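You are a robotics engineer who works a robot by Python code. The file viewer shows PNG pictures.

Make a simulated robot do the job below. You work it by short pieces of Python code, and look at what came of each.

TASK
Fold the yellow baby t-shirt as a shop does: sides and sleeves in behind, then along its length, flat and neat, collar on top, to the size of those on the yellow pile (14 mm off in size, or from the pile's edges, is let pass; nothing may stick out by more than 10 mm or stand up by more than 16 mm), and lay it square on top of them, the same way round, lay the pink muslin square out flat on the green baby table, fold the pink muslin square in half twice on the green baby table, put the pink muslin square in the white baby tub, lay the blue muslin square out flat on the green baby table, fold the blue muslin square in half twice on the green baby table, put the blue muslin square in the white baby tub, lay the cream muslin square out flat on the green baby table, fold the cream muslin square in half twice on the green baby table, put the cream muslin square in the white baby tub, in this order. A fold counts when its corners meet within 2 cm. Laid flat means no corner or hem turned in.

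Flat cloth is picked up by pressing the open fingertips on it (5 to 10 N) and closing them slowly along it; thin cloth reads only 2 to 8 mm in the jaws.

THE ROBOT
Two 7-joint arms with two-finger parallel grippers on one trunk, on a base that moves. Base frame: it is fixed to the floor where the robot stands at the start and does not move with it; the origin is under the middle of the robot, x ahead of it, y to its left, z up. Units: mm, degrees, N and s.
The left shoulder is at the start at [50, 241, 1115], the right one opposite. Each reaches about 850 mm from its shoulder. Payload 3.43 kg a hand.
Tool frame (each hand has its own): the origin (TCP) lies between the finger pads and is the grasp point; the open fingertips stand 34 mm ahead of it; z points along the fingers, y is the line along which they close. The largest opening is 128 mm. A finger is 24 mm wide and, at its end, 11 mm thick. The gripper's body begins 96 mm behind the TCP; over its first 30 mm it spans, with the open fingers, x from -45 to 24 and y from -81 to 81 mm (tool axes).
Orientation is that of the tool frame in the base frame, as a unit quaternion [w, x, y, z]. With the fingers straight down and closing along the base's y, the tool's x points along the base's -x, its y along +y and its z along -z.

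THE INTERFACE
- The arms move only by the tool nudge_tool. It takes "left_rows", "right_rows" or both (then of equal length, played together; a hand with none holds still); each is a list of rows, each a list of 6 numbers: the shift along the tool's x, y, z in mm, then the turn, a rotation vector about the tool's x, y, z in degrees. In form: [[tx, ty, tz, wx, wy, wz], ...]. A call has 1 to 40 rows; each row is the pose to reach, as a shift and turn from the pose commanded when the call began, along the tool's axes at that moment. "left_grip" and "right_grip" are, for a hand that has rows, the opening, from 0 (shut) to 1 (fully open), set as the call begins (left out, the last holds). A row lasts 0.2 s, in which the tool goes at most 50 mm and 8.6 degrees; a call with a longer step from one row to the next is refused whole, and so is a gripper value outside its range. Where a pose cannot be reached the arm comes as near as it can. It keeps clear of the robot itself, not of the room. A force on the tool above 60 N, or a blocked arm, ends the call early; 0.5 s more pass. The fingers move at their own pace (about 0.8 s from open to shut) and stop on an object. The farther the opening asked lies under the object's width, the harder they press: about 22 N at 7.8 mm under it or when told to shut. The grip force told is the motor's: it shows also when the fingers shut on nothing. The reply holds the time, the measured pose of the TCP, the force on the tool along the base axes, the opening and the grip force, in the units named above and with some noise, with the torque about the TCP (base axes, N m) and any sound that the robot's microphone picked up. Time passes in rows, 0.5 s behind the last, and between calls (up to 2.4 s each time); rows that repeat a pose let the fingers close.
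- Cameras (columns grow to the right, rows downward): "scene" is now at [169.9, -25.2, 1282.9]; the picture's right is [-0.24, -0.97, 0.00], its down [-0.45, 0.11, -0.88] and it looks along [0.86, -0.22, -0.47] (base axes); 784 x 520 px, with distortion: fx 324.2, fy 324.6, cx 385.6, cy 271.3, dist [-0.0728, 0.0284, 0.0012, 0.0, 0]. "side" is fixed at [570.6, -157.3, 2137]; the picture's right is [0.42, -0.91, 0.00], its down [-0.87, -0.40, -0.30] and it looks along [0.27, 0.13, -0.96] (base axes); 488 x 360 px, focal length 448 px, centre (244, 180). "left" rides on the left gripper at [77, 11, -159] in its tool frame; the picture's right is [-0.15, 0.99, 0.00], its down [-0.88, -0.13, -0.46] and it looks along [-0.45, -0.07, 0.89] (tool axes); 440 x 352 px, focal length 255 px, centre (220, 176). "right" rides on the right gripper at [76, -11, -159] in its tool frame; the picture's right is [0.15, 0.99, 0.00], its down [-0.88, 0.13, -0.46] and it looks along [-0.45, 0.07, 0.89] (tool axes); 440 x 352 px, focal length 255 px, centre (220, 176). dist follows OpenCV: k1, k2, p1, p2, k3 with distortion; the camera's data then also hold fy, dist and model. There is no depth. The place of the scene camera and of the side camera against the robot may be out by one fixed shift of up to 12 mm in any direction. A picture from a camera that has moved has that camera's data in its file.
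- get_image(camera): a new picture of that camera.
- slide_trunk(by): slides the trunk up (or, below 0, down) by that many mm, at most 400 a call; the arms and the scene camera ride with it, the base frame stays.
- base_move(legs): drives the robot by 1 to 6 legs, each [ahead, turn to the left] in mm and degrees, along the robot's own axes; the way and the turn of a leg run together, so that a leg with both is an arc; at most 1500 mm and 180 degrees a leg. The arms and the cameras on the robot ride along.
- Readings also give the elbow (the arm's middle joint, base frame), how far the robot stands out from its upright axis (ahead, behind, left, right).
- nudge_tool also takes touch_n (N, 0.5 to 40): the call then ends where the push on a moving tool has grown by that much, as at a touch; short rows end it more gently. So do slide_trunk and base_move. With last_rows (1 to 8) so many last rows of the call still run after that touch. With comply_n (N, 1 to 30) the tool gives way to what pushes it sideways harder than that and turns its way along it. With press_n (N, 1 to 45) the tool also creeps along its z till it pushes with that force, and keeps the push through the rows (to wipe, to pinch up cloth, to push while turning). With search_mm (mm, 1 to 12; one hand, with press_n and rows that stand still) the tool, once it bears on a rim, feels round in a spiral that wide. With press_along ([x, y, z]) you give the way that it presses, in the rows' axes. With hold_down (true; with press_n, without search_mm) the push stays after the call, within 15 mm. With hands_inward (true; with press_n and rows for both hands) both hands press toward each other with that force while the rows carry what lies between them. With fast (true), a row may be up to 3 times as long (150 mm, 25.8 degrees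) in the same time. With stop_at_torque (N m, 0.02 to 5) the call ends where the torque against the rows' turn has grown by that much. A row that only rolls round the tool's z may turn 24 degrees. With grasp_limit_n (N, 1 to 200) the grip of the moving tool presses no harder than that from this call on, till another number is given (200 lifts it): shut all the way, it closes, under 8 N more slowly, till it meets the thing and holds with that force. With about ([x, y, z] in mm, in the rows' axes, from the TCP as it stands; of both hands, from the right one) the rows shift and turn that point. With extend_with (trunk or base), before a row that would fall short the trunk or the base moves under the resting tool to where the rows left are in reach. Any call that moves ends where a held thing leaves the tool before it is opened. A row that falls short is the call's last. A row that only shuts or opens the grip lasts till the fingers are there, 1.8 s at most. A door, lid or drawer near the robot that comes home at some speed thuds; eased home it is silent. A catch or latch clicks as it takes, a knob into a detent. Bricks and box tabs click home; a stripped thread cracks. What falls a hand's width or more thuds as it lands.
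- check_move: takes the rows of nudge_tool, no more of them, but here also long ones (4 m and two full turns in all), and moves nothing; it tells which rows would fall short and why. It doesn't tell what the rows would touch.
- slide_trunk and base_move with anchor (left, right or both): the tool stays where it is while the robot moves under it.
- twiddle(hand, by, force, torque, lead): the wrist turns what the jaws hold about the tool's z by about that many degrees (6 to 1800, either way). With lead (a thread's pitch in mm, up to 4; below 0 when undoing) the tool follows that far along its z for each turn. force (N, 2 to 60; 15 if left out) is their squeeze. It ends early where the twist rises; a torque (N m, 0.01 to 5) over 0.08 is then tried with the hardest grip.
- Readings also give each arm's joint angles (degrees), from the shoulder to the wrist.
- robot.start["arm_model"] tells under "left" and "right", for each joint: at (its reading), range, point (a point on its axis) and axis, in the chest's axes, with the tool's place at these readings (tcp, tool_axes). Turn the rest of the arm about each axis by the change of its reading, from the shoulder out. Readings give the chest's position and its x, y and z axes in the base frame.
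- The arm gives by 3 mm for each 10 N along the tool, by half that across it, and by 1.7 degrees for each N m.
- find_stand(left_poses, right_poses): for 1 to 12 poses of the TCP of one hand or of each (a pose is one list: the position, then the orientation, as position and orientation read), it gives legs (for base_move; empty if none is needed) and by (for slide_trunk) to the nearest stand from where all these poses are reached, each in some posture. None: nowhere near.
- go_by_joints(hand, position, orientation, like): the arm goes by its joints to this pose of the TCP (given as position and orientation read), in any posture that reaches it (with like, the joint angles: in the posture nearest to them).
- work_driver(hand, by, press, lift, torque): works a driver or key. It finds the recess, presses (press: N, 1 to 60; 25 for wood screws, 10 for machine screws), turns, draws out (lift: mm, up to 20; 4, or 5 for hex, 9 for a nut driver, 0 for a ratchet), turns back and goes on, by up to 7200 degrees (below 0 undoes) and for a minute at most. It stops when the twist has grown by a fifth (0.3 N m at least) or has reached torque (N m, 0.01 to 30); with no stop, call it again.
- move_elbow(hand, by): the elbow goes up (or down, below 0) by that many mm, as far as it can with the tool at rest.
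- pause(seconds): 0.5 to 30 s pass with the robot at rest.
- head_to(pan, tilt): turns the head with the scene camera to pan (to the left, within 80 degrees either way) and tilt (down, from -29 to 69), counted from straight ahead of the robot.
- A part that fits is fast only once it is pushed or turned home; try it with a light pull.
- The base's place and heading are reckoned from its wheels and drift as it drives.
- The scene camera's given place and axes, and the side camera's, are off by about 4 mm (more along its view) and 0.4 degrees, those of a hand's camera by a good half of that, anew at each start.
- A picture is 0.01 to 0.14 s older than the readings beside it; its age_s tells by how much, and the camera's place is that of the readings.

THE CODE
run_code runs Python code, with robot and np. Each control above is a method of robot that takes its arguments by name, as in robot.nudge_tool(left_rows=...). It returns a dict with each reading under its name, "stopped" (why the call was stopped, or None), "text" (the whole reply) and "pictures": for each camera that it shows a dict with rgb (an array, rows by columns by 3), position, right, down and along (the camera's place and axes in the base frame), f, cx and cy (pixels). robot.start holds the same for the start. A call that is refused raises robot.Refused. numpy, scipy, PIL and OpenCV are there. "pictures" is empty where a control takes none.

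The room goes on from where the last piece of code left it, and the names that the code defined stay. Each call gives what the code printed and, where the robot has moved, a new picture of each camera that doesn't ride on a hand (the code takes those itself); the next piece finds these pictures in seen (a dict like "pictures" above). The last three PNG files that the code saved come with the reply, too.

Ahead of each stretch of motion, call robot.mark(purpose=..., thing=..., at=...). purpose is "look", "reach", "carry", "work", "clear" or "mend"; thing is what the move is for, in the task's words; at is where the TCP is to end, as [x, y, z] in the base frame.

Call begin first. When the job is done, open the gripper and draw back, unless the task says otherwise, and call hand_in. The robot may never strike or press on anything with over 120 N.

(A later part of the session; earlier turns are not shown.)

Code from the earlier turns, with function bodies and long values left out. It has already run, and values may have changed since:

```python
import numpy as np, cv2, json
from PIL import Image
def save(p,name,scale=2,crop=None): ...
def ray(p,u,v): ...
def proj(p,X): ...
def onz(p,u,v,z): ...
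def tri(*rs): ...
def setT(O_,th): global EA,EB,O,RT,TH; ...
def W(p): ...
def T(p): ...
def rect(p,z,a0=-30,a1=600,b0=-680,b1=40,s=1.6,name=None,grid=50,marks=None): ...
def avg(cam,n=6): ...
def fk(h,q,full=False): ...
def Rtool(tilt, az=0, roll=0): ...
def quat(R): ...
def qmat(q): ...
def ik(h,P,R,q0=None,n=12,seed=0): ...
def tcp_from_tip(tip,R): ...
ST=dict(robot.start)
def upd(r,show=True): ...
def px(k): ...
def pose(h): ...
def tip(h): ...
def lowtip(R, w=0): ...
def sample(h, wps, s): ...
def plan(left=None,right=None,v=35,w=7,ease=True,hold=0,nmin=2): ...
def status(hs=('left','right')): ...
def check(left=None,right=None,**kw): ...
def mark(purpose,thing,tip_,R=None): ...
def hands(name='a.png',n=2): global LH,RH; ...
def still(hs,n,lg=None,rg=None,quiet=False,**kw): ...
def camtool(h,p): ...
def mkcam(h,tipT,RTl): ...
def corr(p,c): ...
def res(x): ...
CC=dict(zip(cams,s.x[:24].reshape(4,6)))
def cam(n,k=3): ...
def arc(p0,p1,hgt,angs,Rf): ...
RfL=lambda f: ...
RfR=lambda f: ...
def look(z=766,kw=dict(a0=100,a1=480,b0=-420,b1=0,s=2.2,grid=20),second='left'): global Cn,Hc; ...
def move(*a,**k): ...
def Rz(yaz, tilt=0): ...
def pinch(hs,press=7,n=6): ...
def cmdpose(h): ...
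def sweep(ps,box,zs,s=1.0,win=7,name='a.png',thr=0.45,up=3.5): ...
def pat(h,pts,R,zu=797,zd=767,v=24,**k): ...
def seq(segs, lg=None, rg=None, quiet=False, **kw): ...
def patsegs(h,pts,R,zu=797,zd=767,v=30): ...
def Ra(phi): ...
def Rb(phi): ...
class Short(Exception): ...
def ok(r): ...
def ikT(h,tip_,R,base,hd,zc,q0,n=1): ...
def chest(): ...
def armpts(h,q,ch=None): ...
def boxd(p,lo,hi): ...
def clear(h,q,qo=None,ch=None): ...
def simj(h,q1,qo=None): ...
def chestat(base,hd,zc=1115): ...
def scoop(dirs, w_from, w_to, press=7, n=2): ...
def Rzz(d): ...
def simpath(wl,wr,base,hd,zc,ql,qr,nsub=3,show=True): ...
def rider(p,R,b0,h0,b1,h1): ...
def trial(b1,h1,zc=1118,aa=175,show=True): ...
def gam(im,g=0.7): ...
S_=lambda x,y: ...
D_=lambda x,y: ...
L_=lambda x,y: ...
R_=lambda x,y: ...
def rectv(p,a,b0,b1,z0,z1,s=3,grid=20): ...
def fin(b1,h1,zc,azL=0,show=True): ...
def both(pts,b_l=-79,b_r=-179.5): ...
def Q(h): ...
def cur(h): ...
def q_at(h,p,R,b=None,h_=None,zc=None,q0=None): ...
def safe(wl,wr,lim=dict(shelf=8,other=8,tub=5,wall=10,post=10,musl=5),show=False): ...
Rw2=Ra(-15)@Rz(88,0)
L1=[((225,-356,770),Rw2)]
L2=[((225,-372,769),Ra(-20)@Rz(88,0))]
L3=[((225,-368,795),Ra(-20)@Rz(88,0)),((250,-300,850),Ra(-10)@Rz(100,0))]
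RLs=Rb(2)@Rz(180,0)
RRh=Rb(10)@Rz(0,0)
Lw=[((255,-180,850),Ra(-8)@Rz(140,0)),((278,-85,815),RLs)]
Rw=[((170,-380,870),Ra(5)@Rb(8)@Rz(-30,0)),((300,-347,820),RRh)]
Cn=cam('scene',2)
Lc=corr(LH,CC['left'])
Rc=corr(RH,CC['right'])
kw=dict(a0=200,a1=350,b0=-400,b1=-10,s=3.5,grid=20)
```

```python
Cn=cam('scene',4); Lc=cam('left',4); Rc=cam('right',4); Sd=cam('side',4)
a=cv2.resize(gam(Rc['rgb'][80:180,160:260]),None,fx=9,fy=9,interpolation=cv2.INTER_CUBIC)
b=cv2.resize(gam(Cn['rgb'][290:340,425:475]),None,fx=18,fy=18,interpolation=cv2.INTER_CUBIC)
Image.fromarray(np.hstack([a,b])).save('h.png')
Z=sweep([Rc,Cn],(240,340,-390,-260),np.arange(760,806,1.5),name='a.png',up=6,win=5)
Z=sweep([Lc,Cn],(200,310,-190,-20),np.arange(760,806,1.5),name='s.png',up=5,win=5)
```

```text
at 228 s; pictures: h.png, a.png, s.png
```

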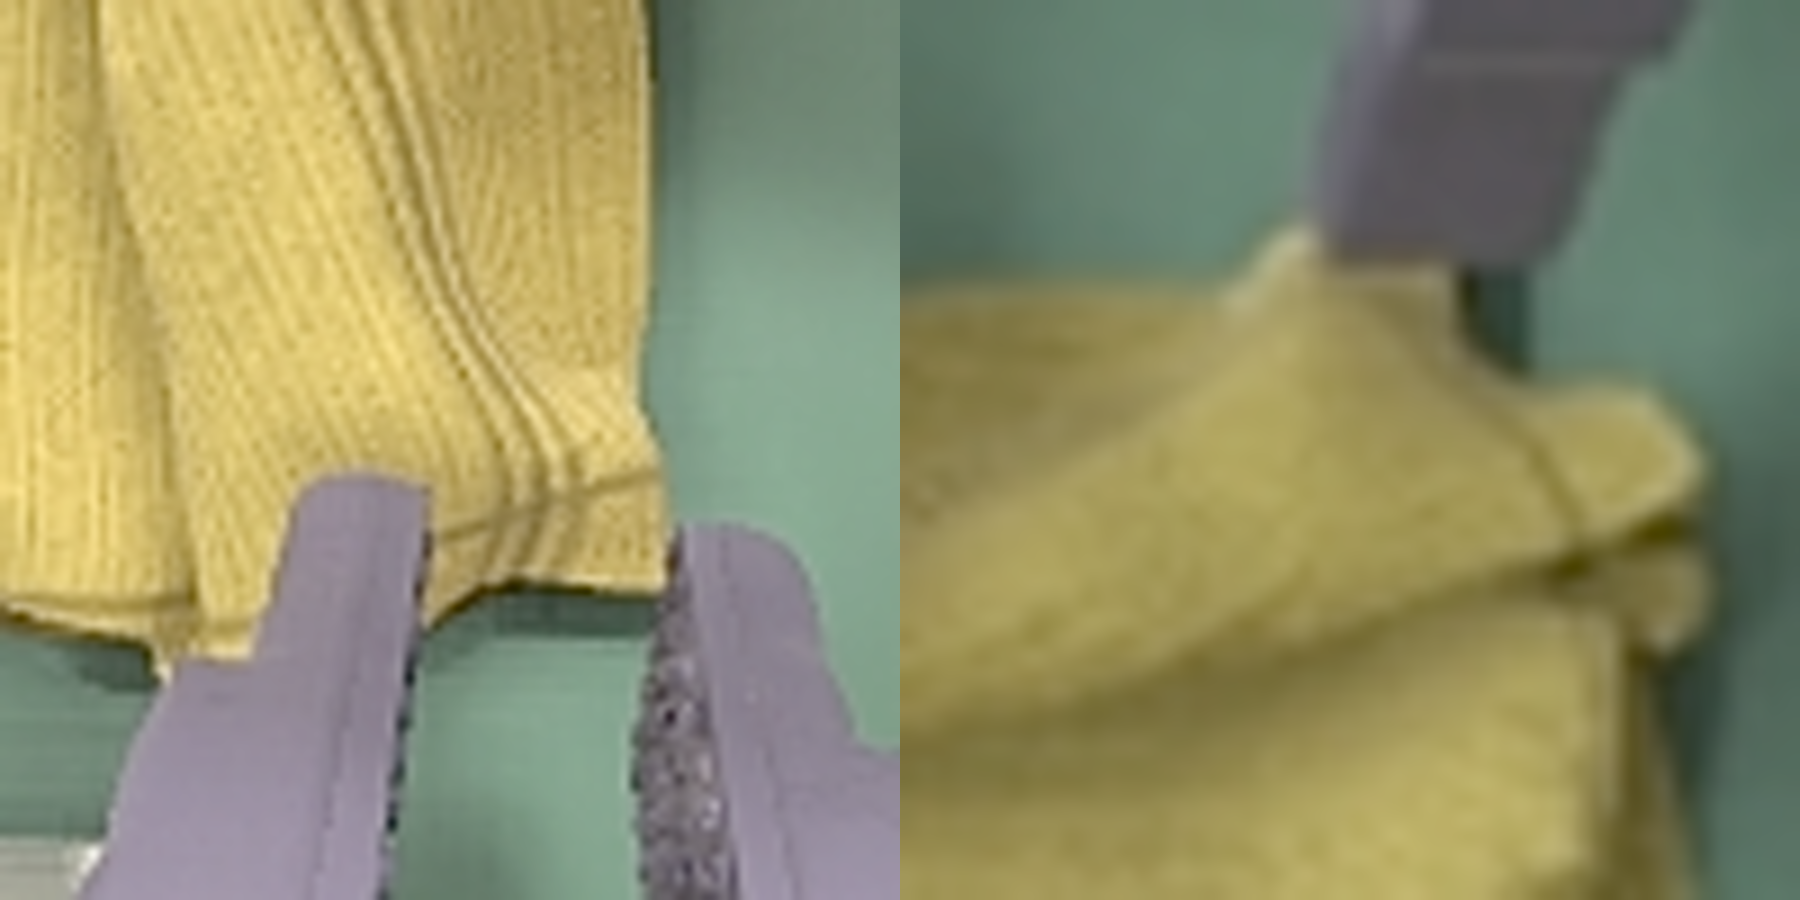

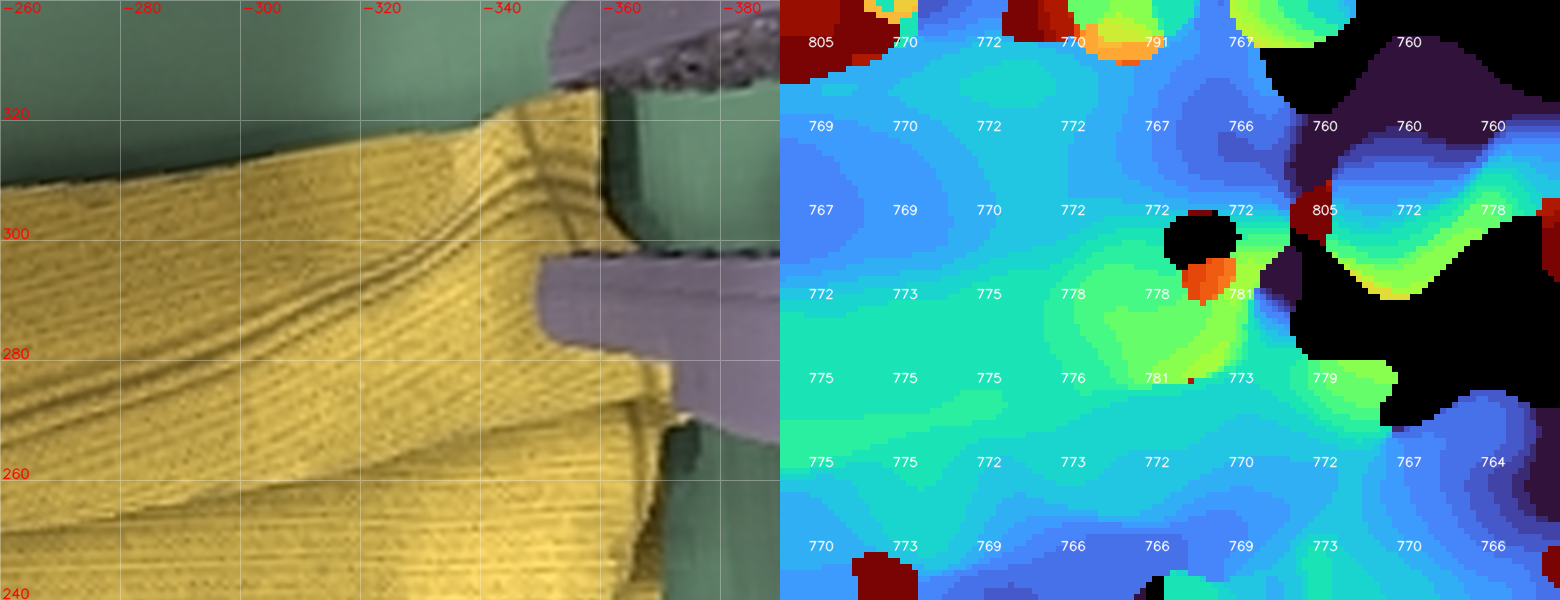

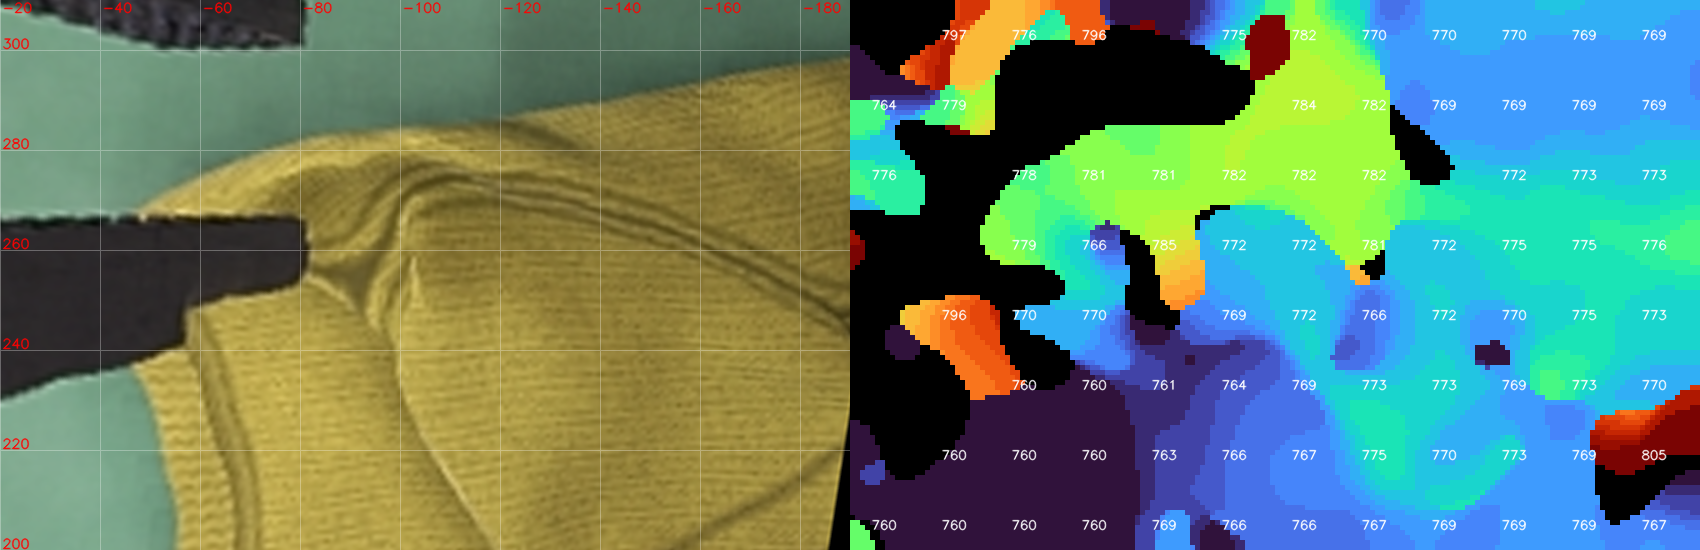

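```python
mark('mend','yellow baby t-shirt',(276,-92,765),RLs)
Lw=[((276,-92,792),RLs),((276,-92,770),RLs)]; Rw=[((305,-343,796),RRh),((305,-343,770),RRh)]
safe(Lw,Rw)
r=ok(move(Lw,Rw,lg=27,rg=26,v=16))
hands('s.png')
pinch(['left','right'],press=5,n=4)
hands('h.png')
```

```text
{'shelf': 31.0, 'musl': 57.0, 'tub': 33.0, 'table': 5.0, 'wall': 207.0, 'post': 190.0, 'pile': 77.0, 'other': 47.0}
["left joints allow a turn about the tool's z of: [140.0, -200.0]", "right joints allow a turn about the tool's z of: [190.0, -140.0]"]
left tip [275.9 -92.3 769.9] z [0.03, -0.0, -1.0] w 26.0 gf 0.1 F [-0.2 -0.8  1.7] q [87.0, 30.0, -100.0, 89.0, -94.0, 78.0, -30.0] el [ 102.  152. 1099.]
right tip [ 305.  -343.8  769.8] z [0.17, -0.0, -0.99] w 25.6 gf 0.0 F [-0.  -1.2  0.7] q [99.0, 24.0, -117.0, 90.0, -91.0, 62.0, -24.0] el [ 108. -578. 1151.]
['left_mean force: [-0.36, -0.79, 2.05]', 'right_mean force: [-0.57, -1.16, 2.82]']
['left_mean force: [-0.91, -0.06, 4.61]', 'right_mean force: [-0.83, -1.59, 4.74]']
t 233.2
left tip [275.8 -92.4 765.7] z [0.04, 0.01, -1.0] w 3.6 gf 21.8 F [-0.8  0.1  4.7] q [87.0, 29.0, -100.0, 88.0, -94.0, 78.0, -30.0] el [ 102.  150. 1097.]
right tip [ 305.9 -343.6  765.4] z [0.17, 0.0, -0.99] w 2.2 gf 22.0 F [-1.  -1.4  5.1] q [98.0, 24.0, -117.0, 89.0, -91.0, 62.0, -24.0] el [ 109. -576. 1148.]
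closing took 2.3999999999999773
at 233 s; pictures: scene, side, s.png, h.png
```

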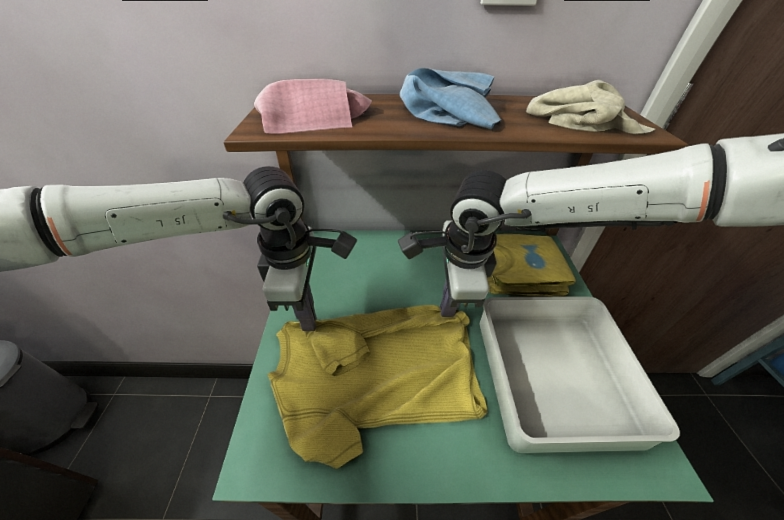

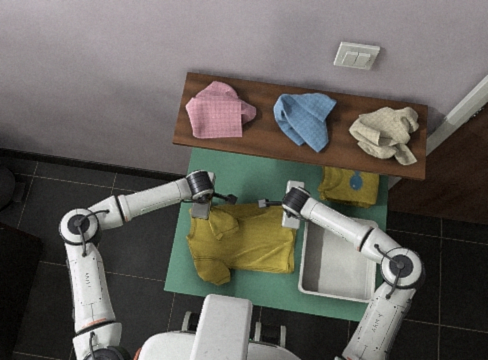

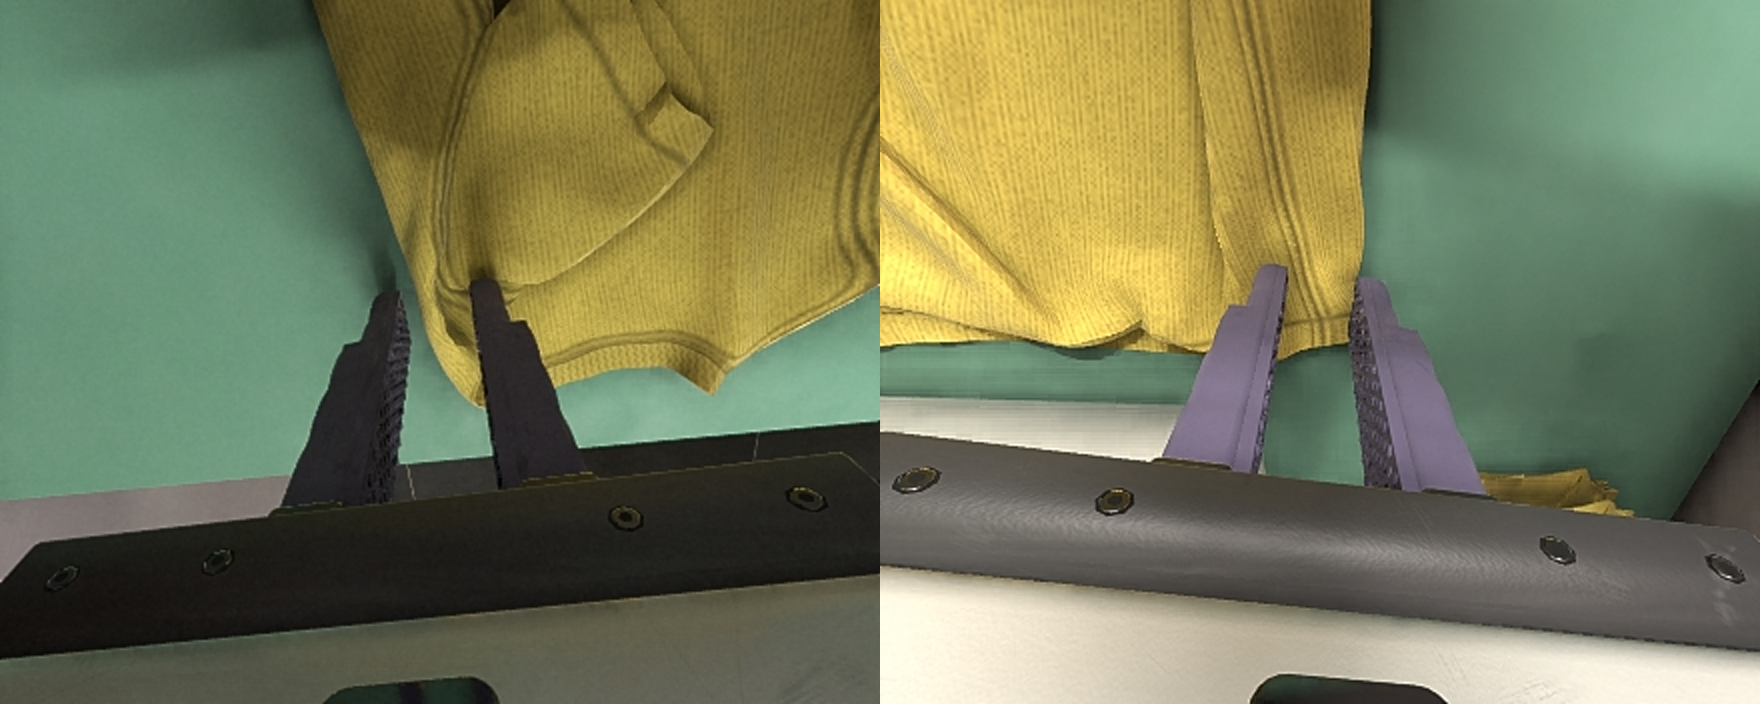

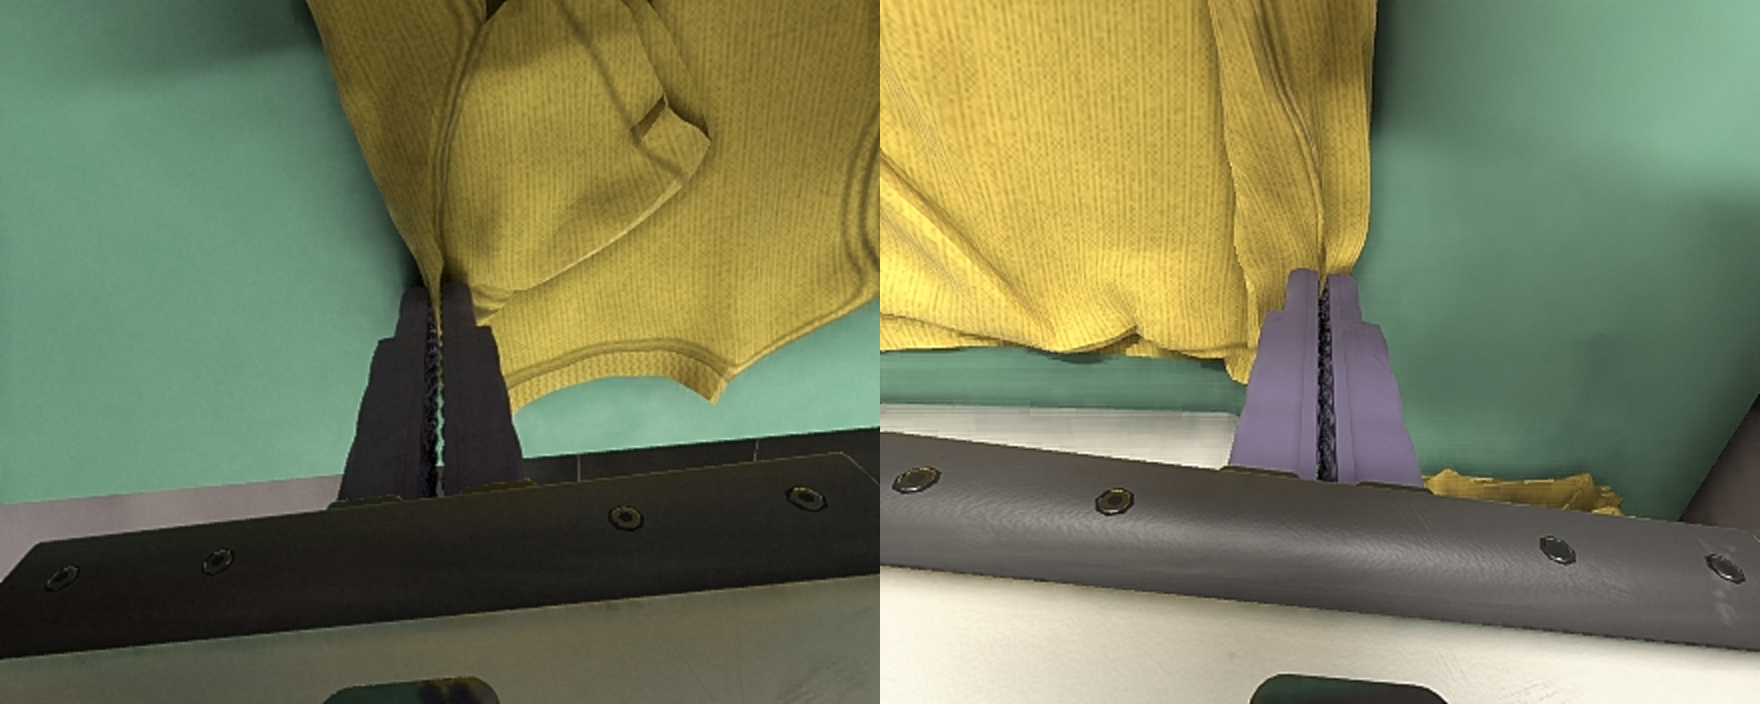

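```python
RLv=Rz(180,0); RRv=Rz(0,0)
mark('mend','yellow baby t-shirt',(100,-218,1000),RLv)
Lw=[((262,-90,800),RLs),((195,-86,885),RLv),((100,-84,985),RLv)]
Rw=[((280,-346,830),RRh),((205,-351,930),Rb(4)@RRv),((100,-352,1032),RRv)]
safe(Lw,Rw); check(Lw,Rw,v=30)
r=ok(move(Lw,Rw,v=30))
Cn=cam('scene',2); save(Cn,'s.png',2.5,(160,140,560,500)); hands('h.png')
```

```text
{'shelf': 35.0, 'musl': 64.0, 'tub': 34.0, 'table': 0.0, 'wall': 205.0, 'post': 193.0, 'pile': 77.0, 'other': 46.0}
14 rows: every row is in reach
["left joints allow a turn about the tool's z of: [170.0, -210.0]", "right joints allow a turn about the tool's z of: [210.0, -170.0]"]
left tip [100.8 -82.9 984.4] z [-0.0, -0.01, -1.0] w 3.6 gf 21.7 F [ 0.1 -0.3 -0.6] q [110.0, 42.0, -84.0, 123.0, -66.0, 98.0, -6.0] el [  50.  210. 1203.]
right tip [  99.3 -351.6 1031.1] z [0.0, -0.01, -1.0] w 2.2 gf 22.1 F [-0.8  0.1  0. ] q [130.0, 38.0, -97.0, 117.0, -54.0, 92.0, -12.0] el [  18. -639. 1281.]
at 237 s; pictures: scene, side, s.png, h.png
```

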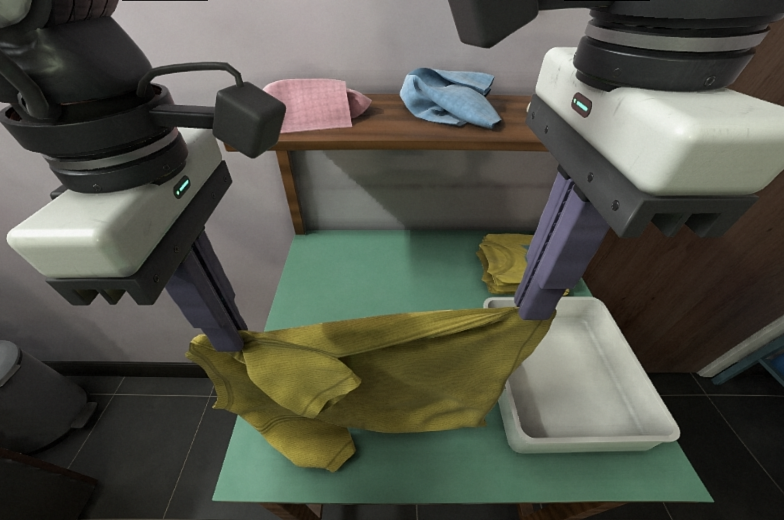

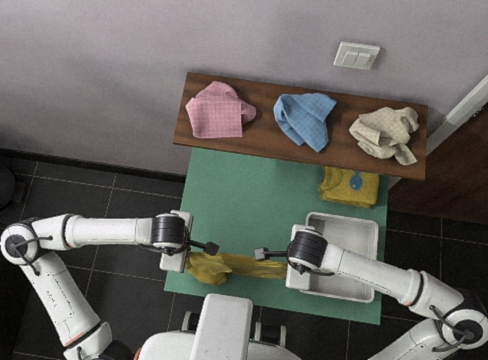

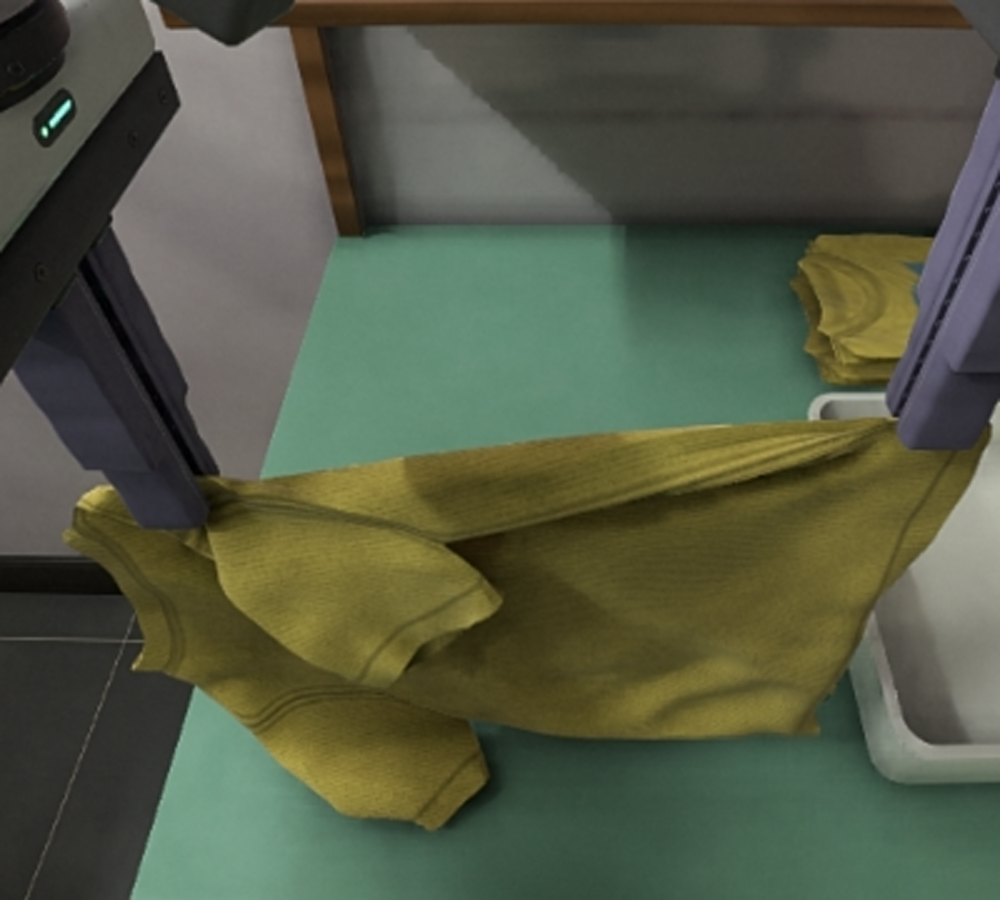

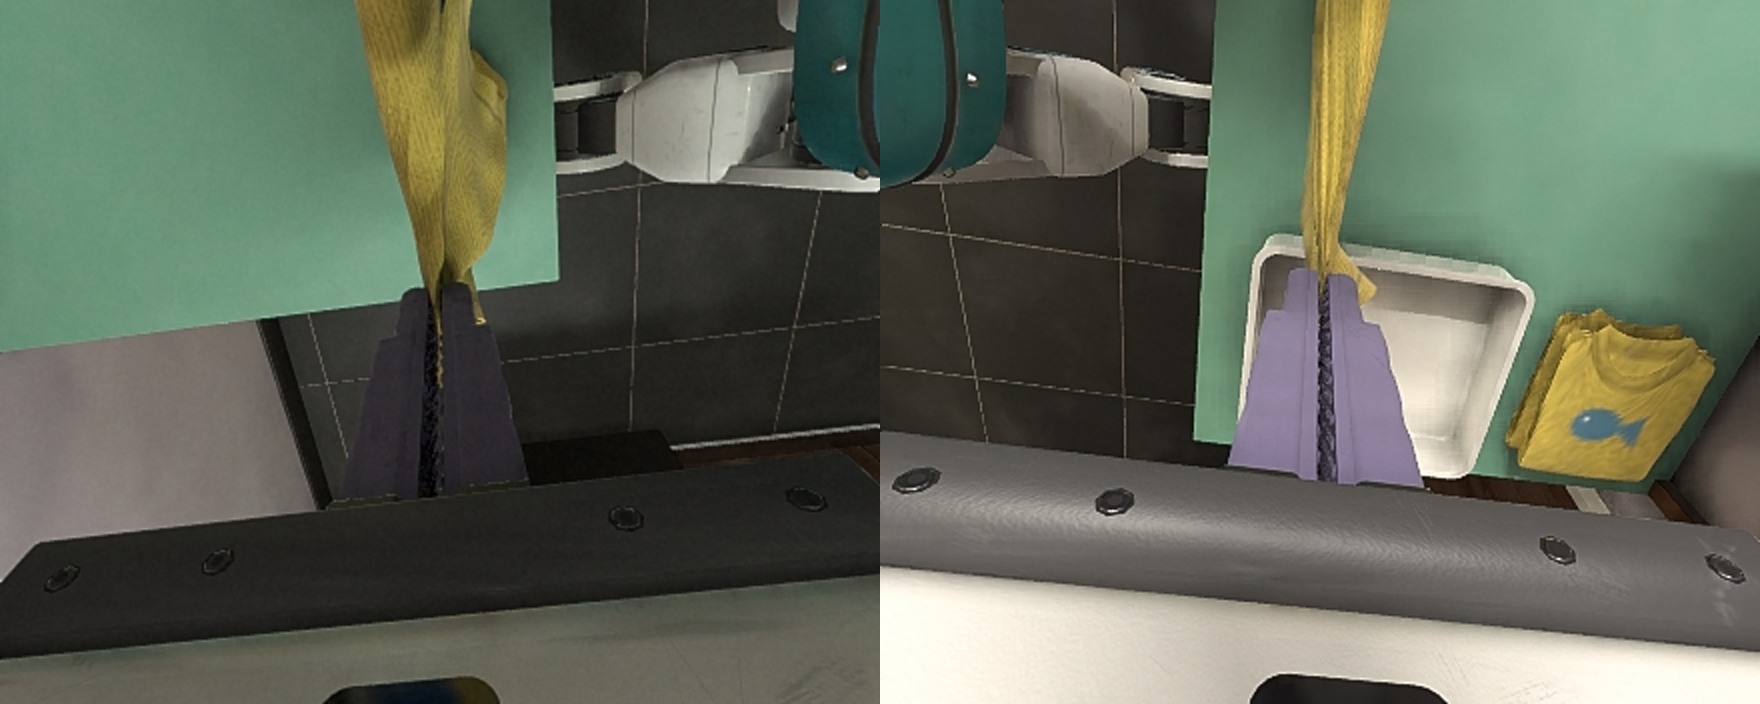

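```python
Cn=cam('scene',4)
Image.fromarray(gam(rectv(Cn,100,-400,0,720,1060,s=2.6))).save('a.png')
```

```text
at 238 s; pictures: a.png
```

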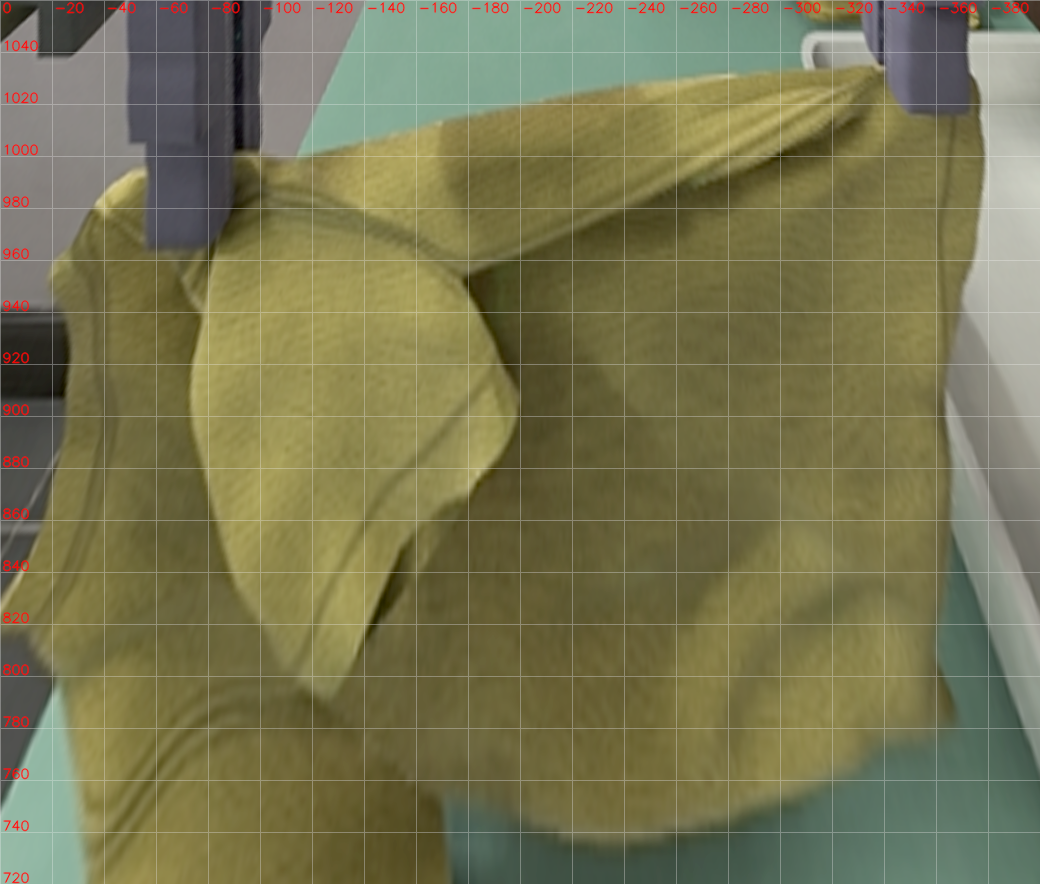

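```python
mark('mend','yellow baby t-shirt',(290,-220,790),RLv)
Lw=[((82,-85,962),RLv),((165,-86,888),RLv),((245,-87,808),RLv),((281,-87,773),RLs)]
Rw=[((80,-353,1008),RRv),((165,-354,936),RRv),((255,-355,854),Rb(4)@RRv),((300,-355,812),Rb(9)@RRv)]
safe(Lw,Rw)
r=ok(move(Lw,Rw,v=25))
Cn=cam('scene',2); hands('h.png')
kw=dict(a0=10,a1=340,b0=-410,b1=0,s=2.6,grid=20)
rect(Cn,767,name='a.png',**kw);
```

```text
{'shelf': 29.0, 'musl': 57.0, 'tub': 25.0, 'table': 10.0, 'wall': 209.0, 'post': 187.0, 'pile': 70.0, 'other': 64.0}
["left joints allow a turn about the tool's z of: [140.0, -200.0]", "right joints allow a turn about the tool's z of: [200.0, -140.0]"]
left tip [280.2 -87.7 772.6] z [0.03, -0.0, -1.0] w 3.6 gf 21.9 F [-0.7  0.5  2. ] q [87.0, 30.0, -99.0, 88.0, -94.0, 78.0, -31.0] el [ 101.  153. 1099.]
right tip [ 299.8 -353.8  811. ] z [0.16, 0.0, -0.99] w 2.2 gf 22.4 F [0.1 0.1 0.5] q [103.0, 27.0, -115.0, 92.0, -87.0, 67.0, -27.0] el [  99. -593. 1170.]
at 242 s; pictures: scene, side, h.png, a.png
```

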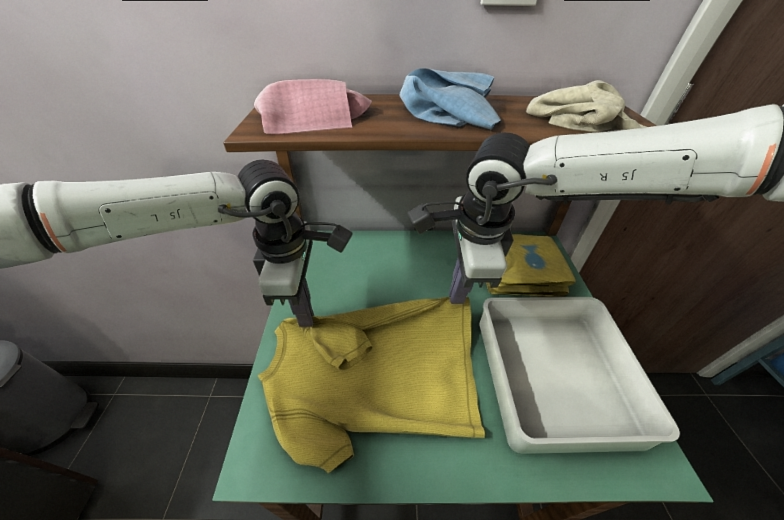

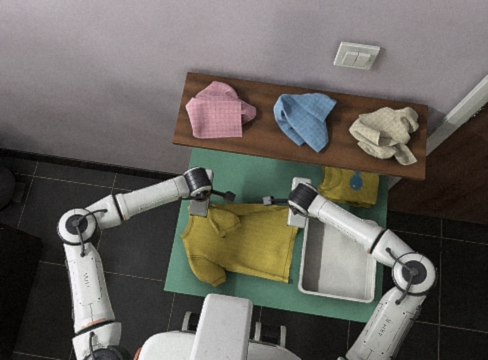

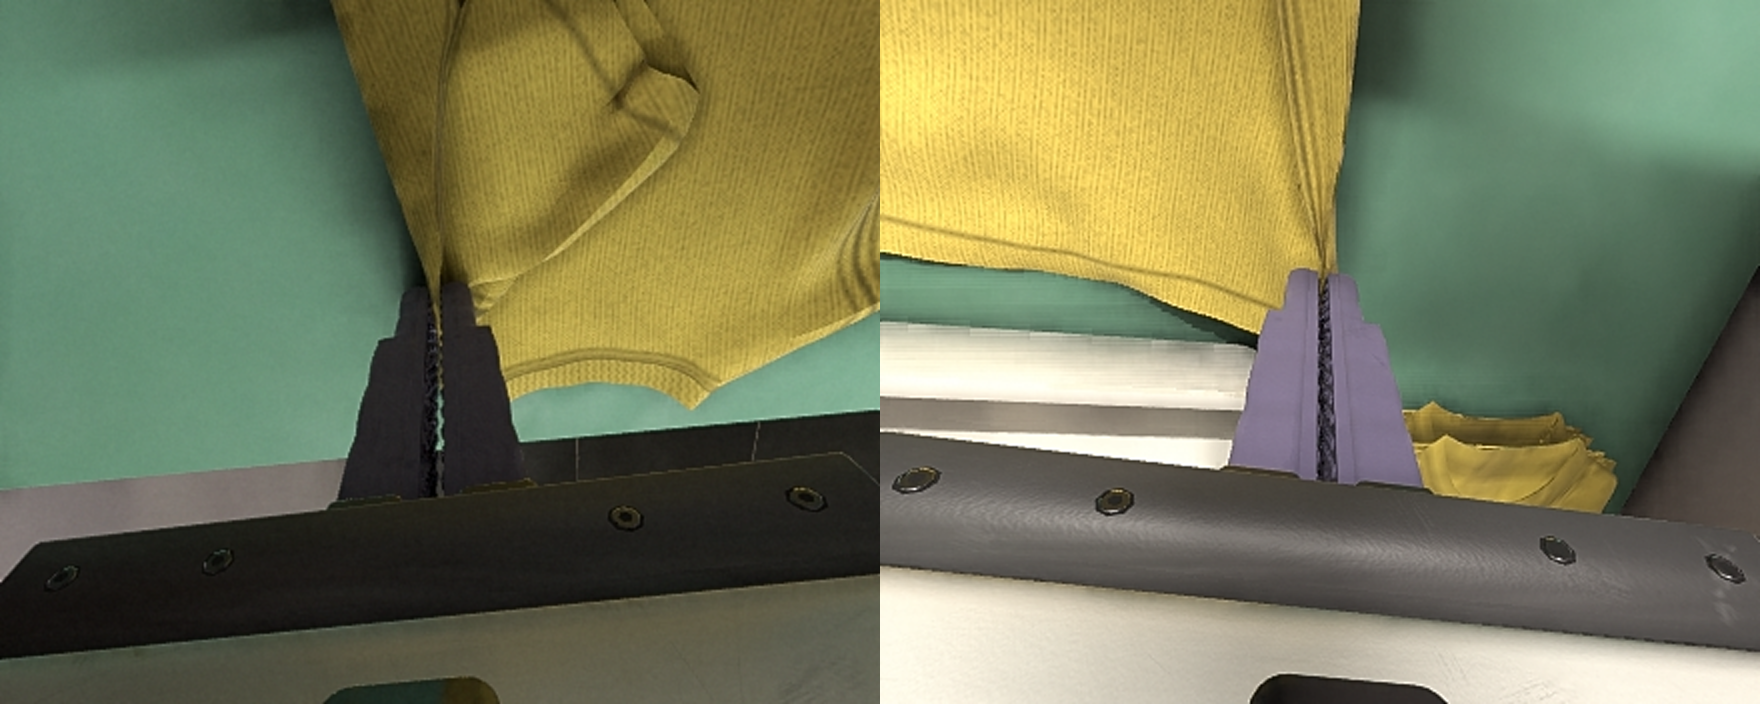

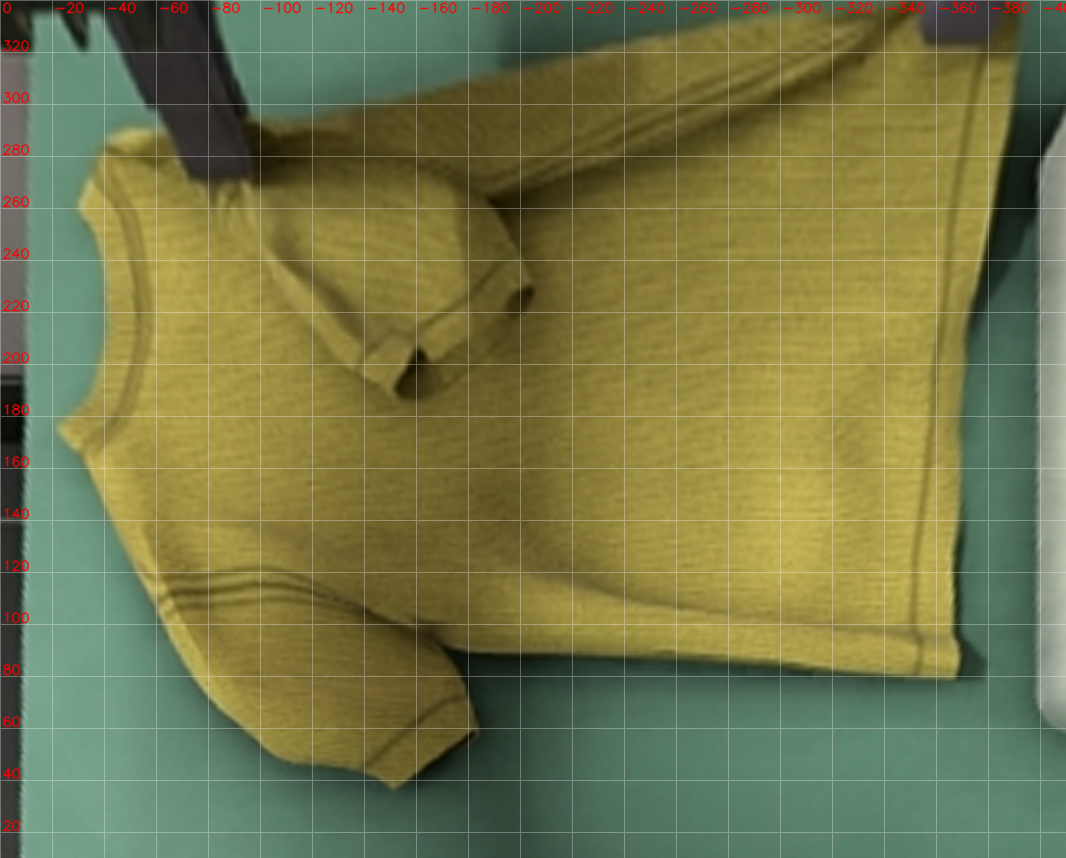

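```python
Lw=[((283,-86,772),RLs)]; Rw=[((322,-355,808),Rb(14)@RRv)]
safe(Lw,Rw)
r=ok(move(Lw,Rw,v=10))
Cn=cam('scene',3)
rect(Cn,767,name='a.png',**kw);
```

```text
{'shelf': 27.0, 'musl': 55.0, 'tub': 26.0, 'table': 9.0, 'wall': 199.0, 'post': 185.0, 'pile': 65.0, 'other': 63.0}
["left joints allow a turn about the tool's z of: [140.0, -200.0]", "right joints allow a turn about the tool's z of: [190.0, -140.0]"]
left tip [282.4 -86.7 771.7] z [0.03, -0.0, -1.0] w 3.6 gf 22.0 F [-0.7  0.6  2.3] q [87.0, 30.0, -99.0, 87.0, -94.0, 78.0, -32.0] el [ 101.  153. 1099.]
right tip [ 321.9 -354.6  808.8] z [0.24, -0.0, -0.97] w 2.2 gf 22.2 F [-0.1  0.6  0.2] q [102.0, 27.0, -116.0, 92.0, -92.0, 64.0, -24.0] el [ 100. -591. 1169.]
at 243 s; pictures: scene, side, a.png
```

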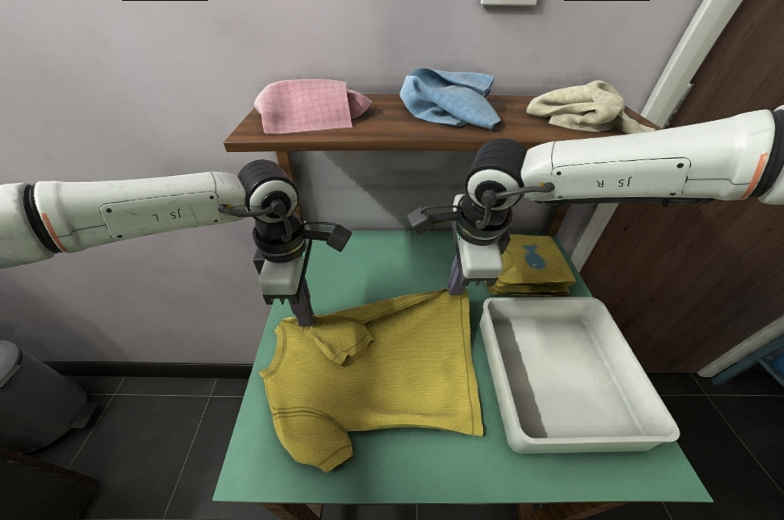

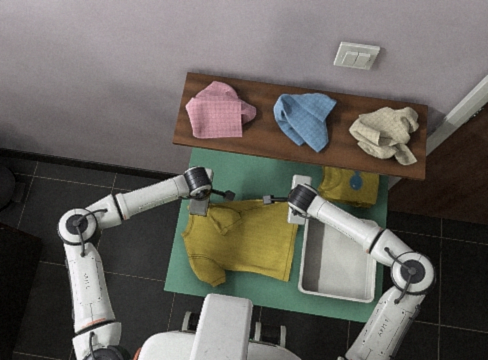

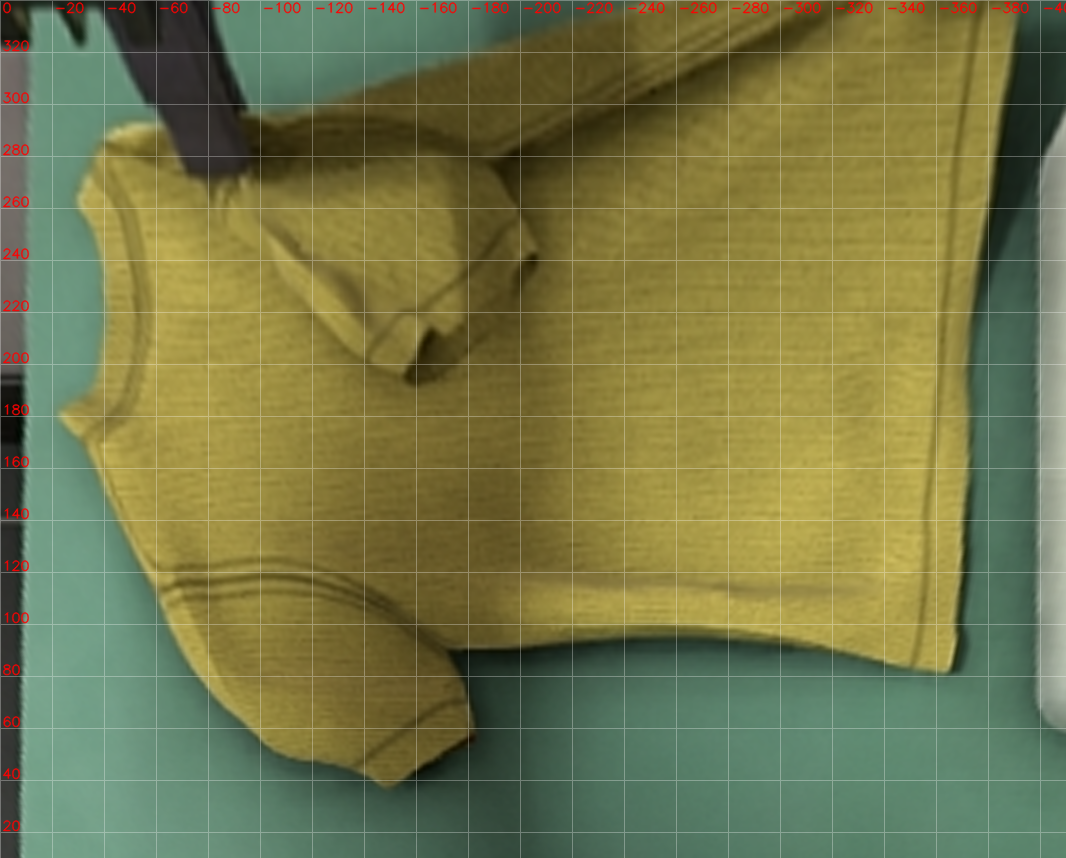

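```python
mark('work','yellow baby t-shirt',(262,-355,773),RRv)
Lw=[((283,-86,772),RLs)]*2; Rw=[((290,-355,803),Rb(8)@RRv),((261,-355,773),Rb(-4)@RRv)]
safe(Lw,Rw)
r=ok(move(Lw,Rw,v=16))
Cn=cam('scene',3); hands('h.png')
rect(Cn,767,name='a.png',**kw);
```

```text
{'shelf': 20.0, 'musl': 49.0, 'tub': 25.0, 'table': 9.0, 'wall': 199.0, 'post': 185.0, 'pile': 66.0, 'other': 64.0}
["left joints allow a turn about the tool's z of: [140.0, -200.0]", "right joints allow a turn about the tool's z of: [220.0, -130.0]"]
left tip [282.3 -86.6 771.6] z [0.03, 0.0, -1.0] w 3.6 gf 21.6 F [-0.4  1.3  2. ] q [87.0, 30.0, -99.0, 87.0, -94.0, 78.0, -32.0] el [ 101.  153. 1098.]
right tip [ 261.3 -354.7  773.8] z [-0.07, 0.0, -1.0] w 2.2 gf 22.2 F [-1.3 -0.8  2. ] q [98.0, 25.0, -115.0, 85.0, -77.0, 72.0, -35.0] el [ 108. -580. 1145.]
at 245 s; pictures: scene, side, h.png, a.png
```

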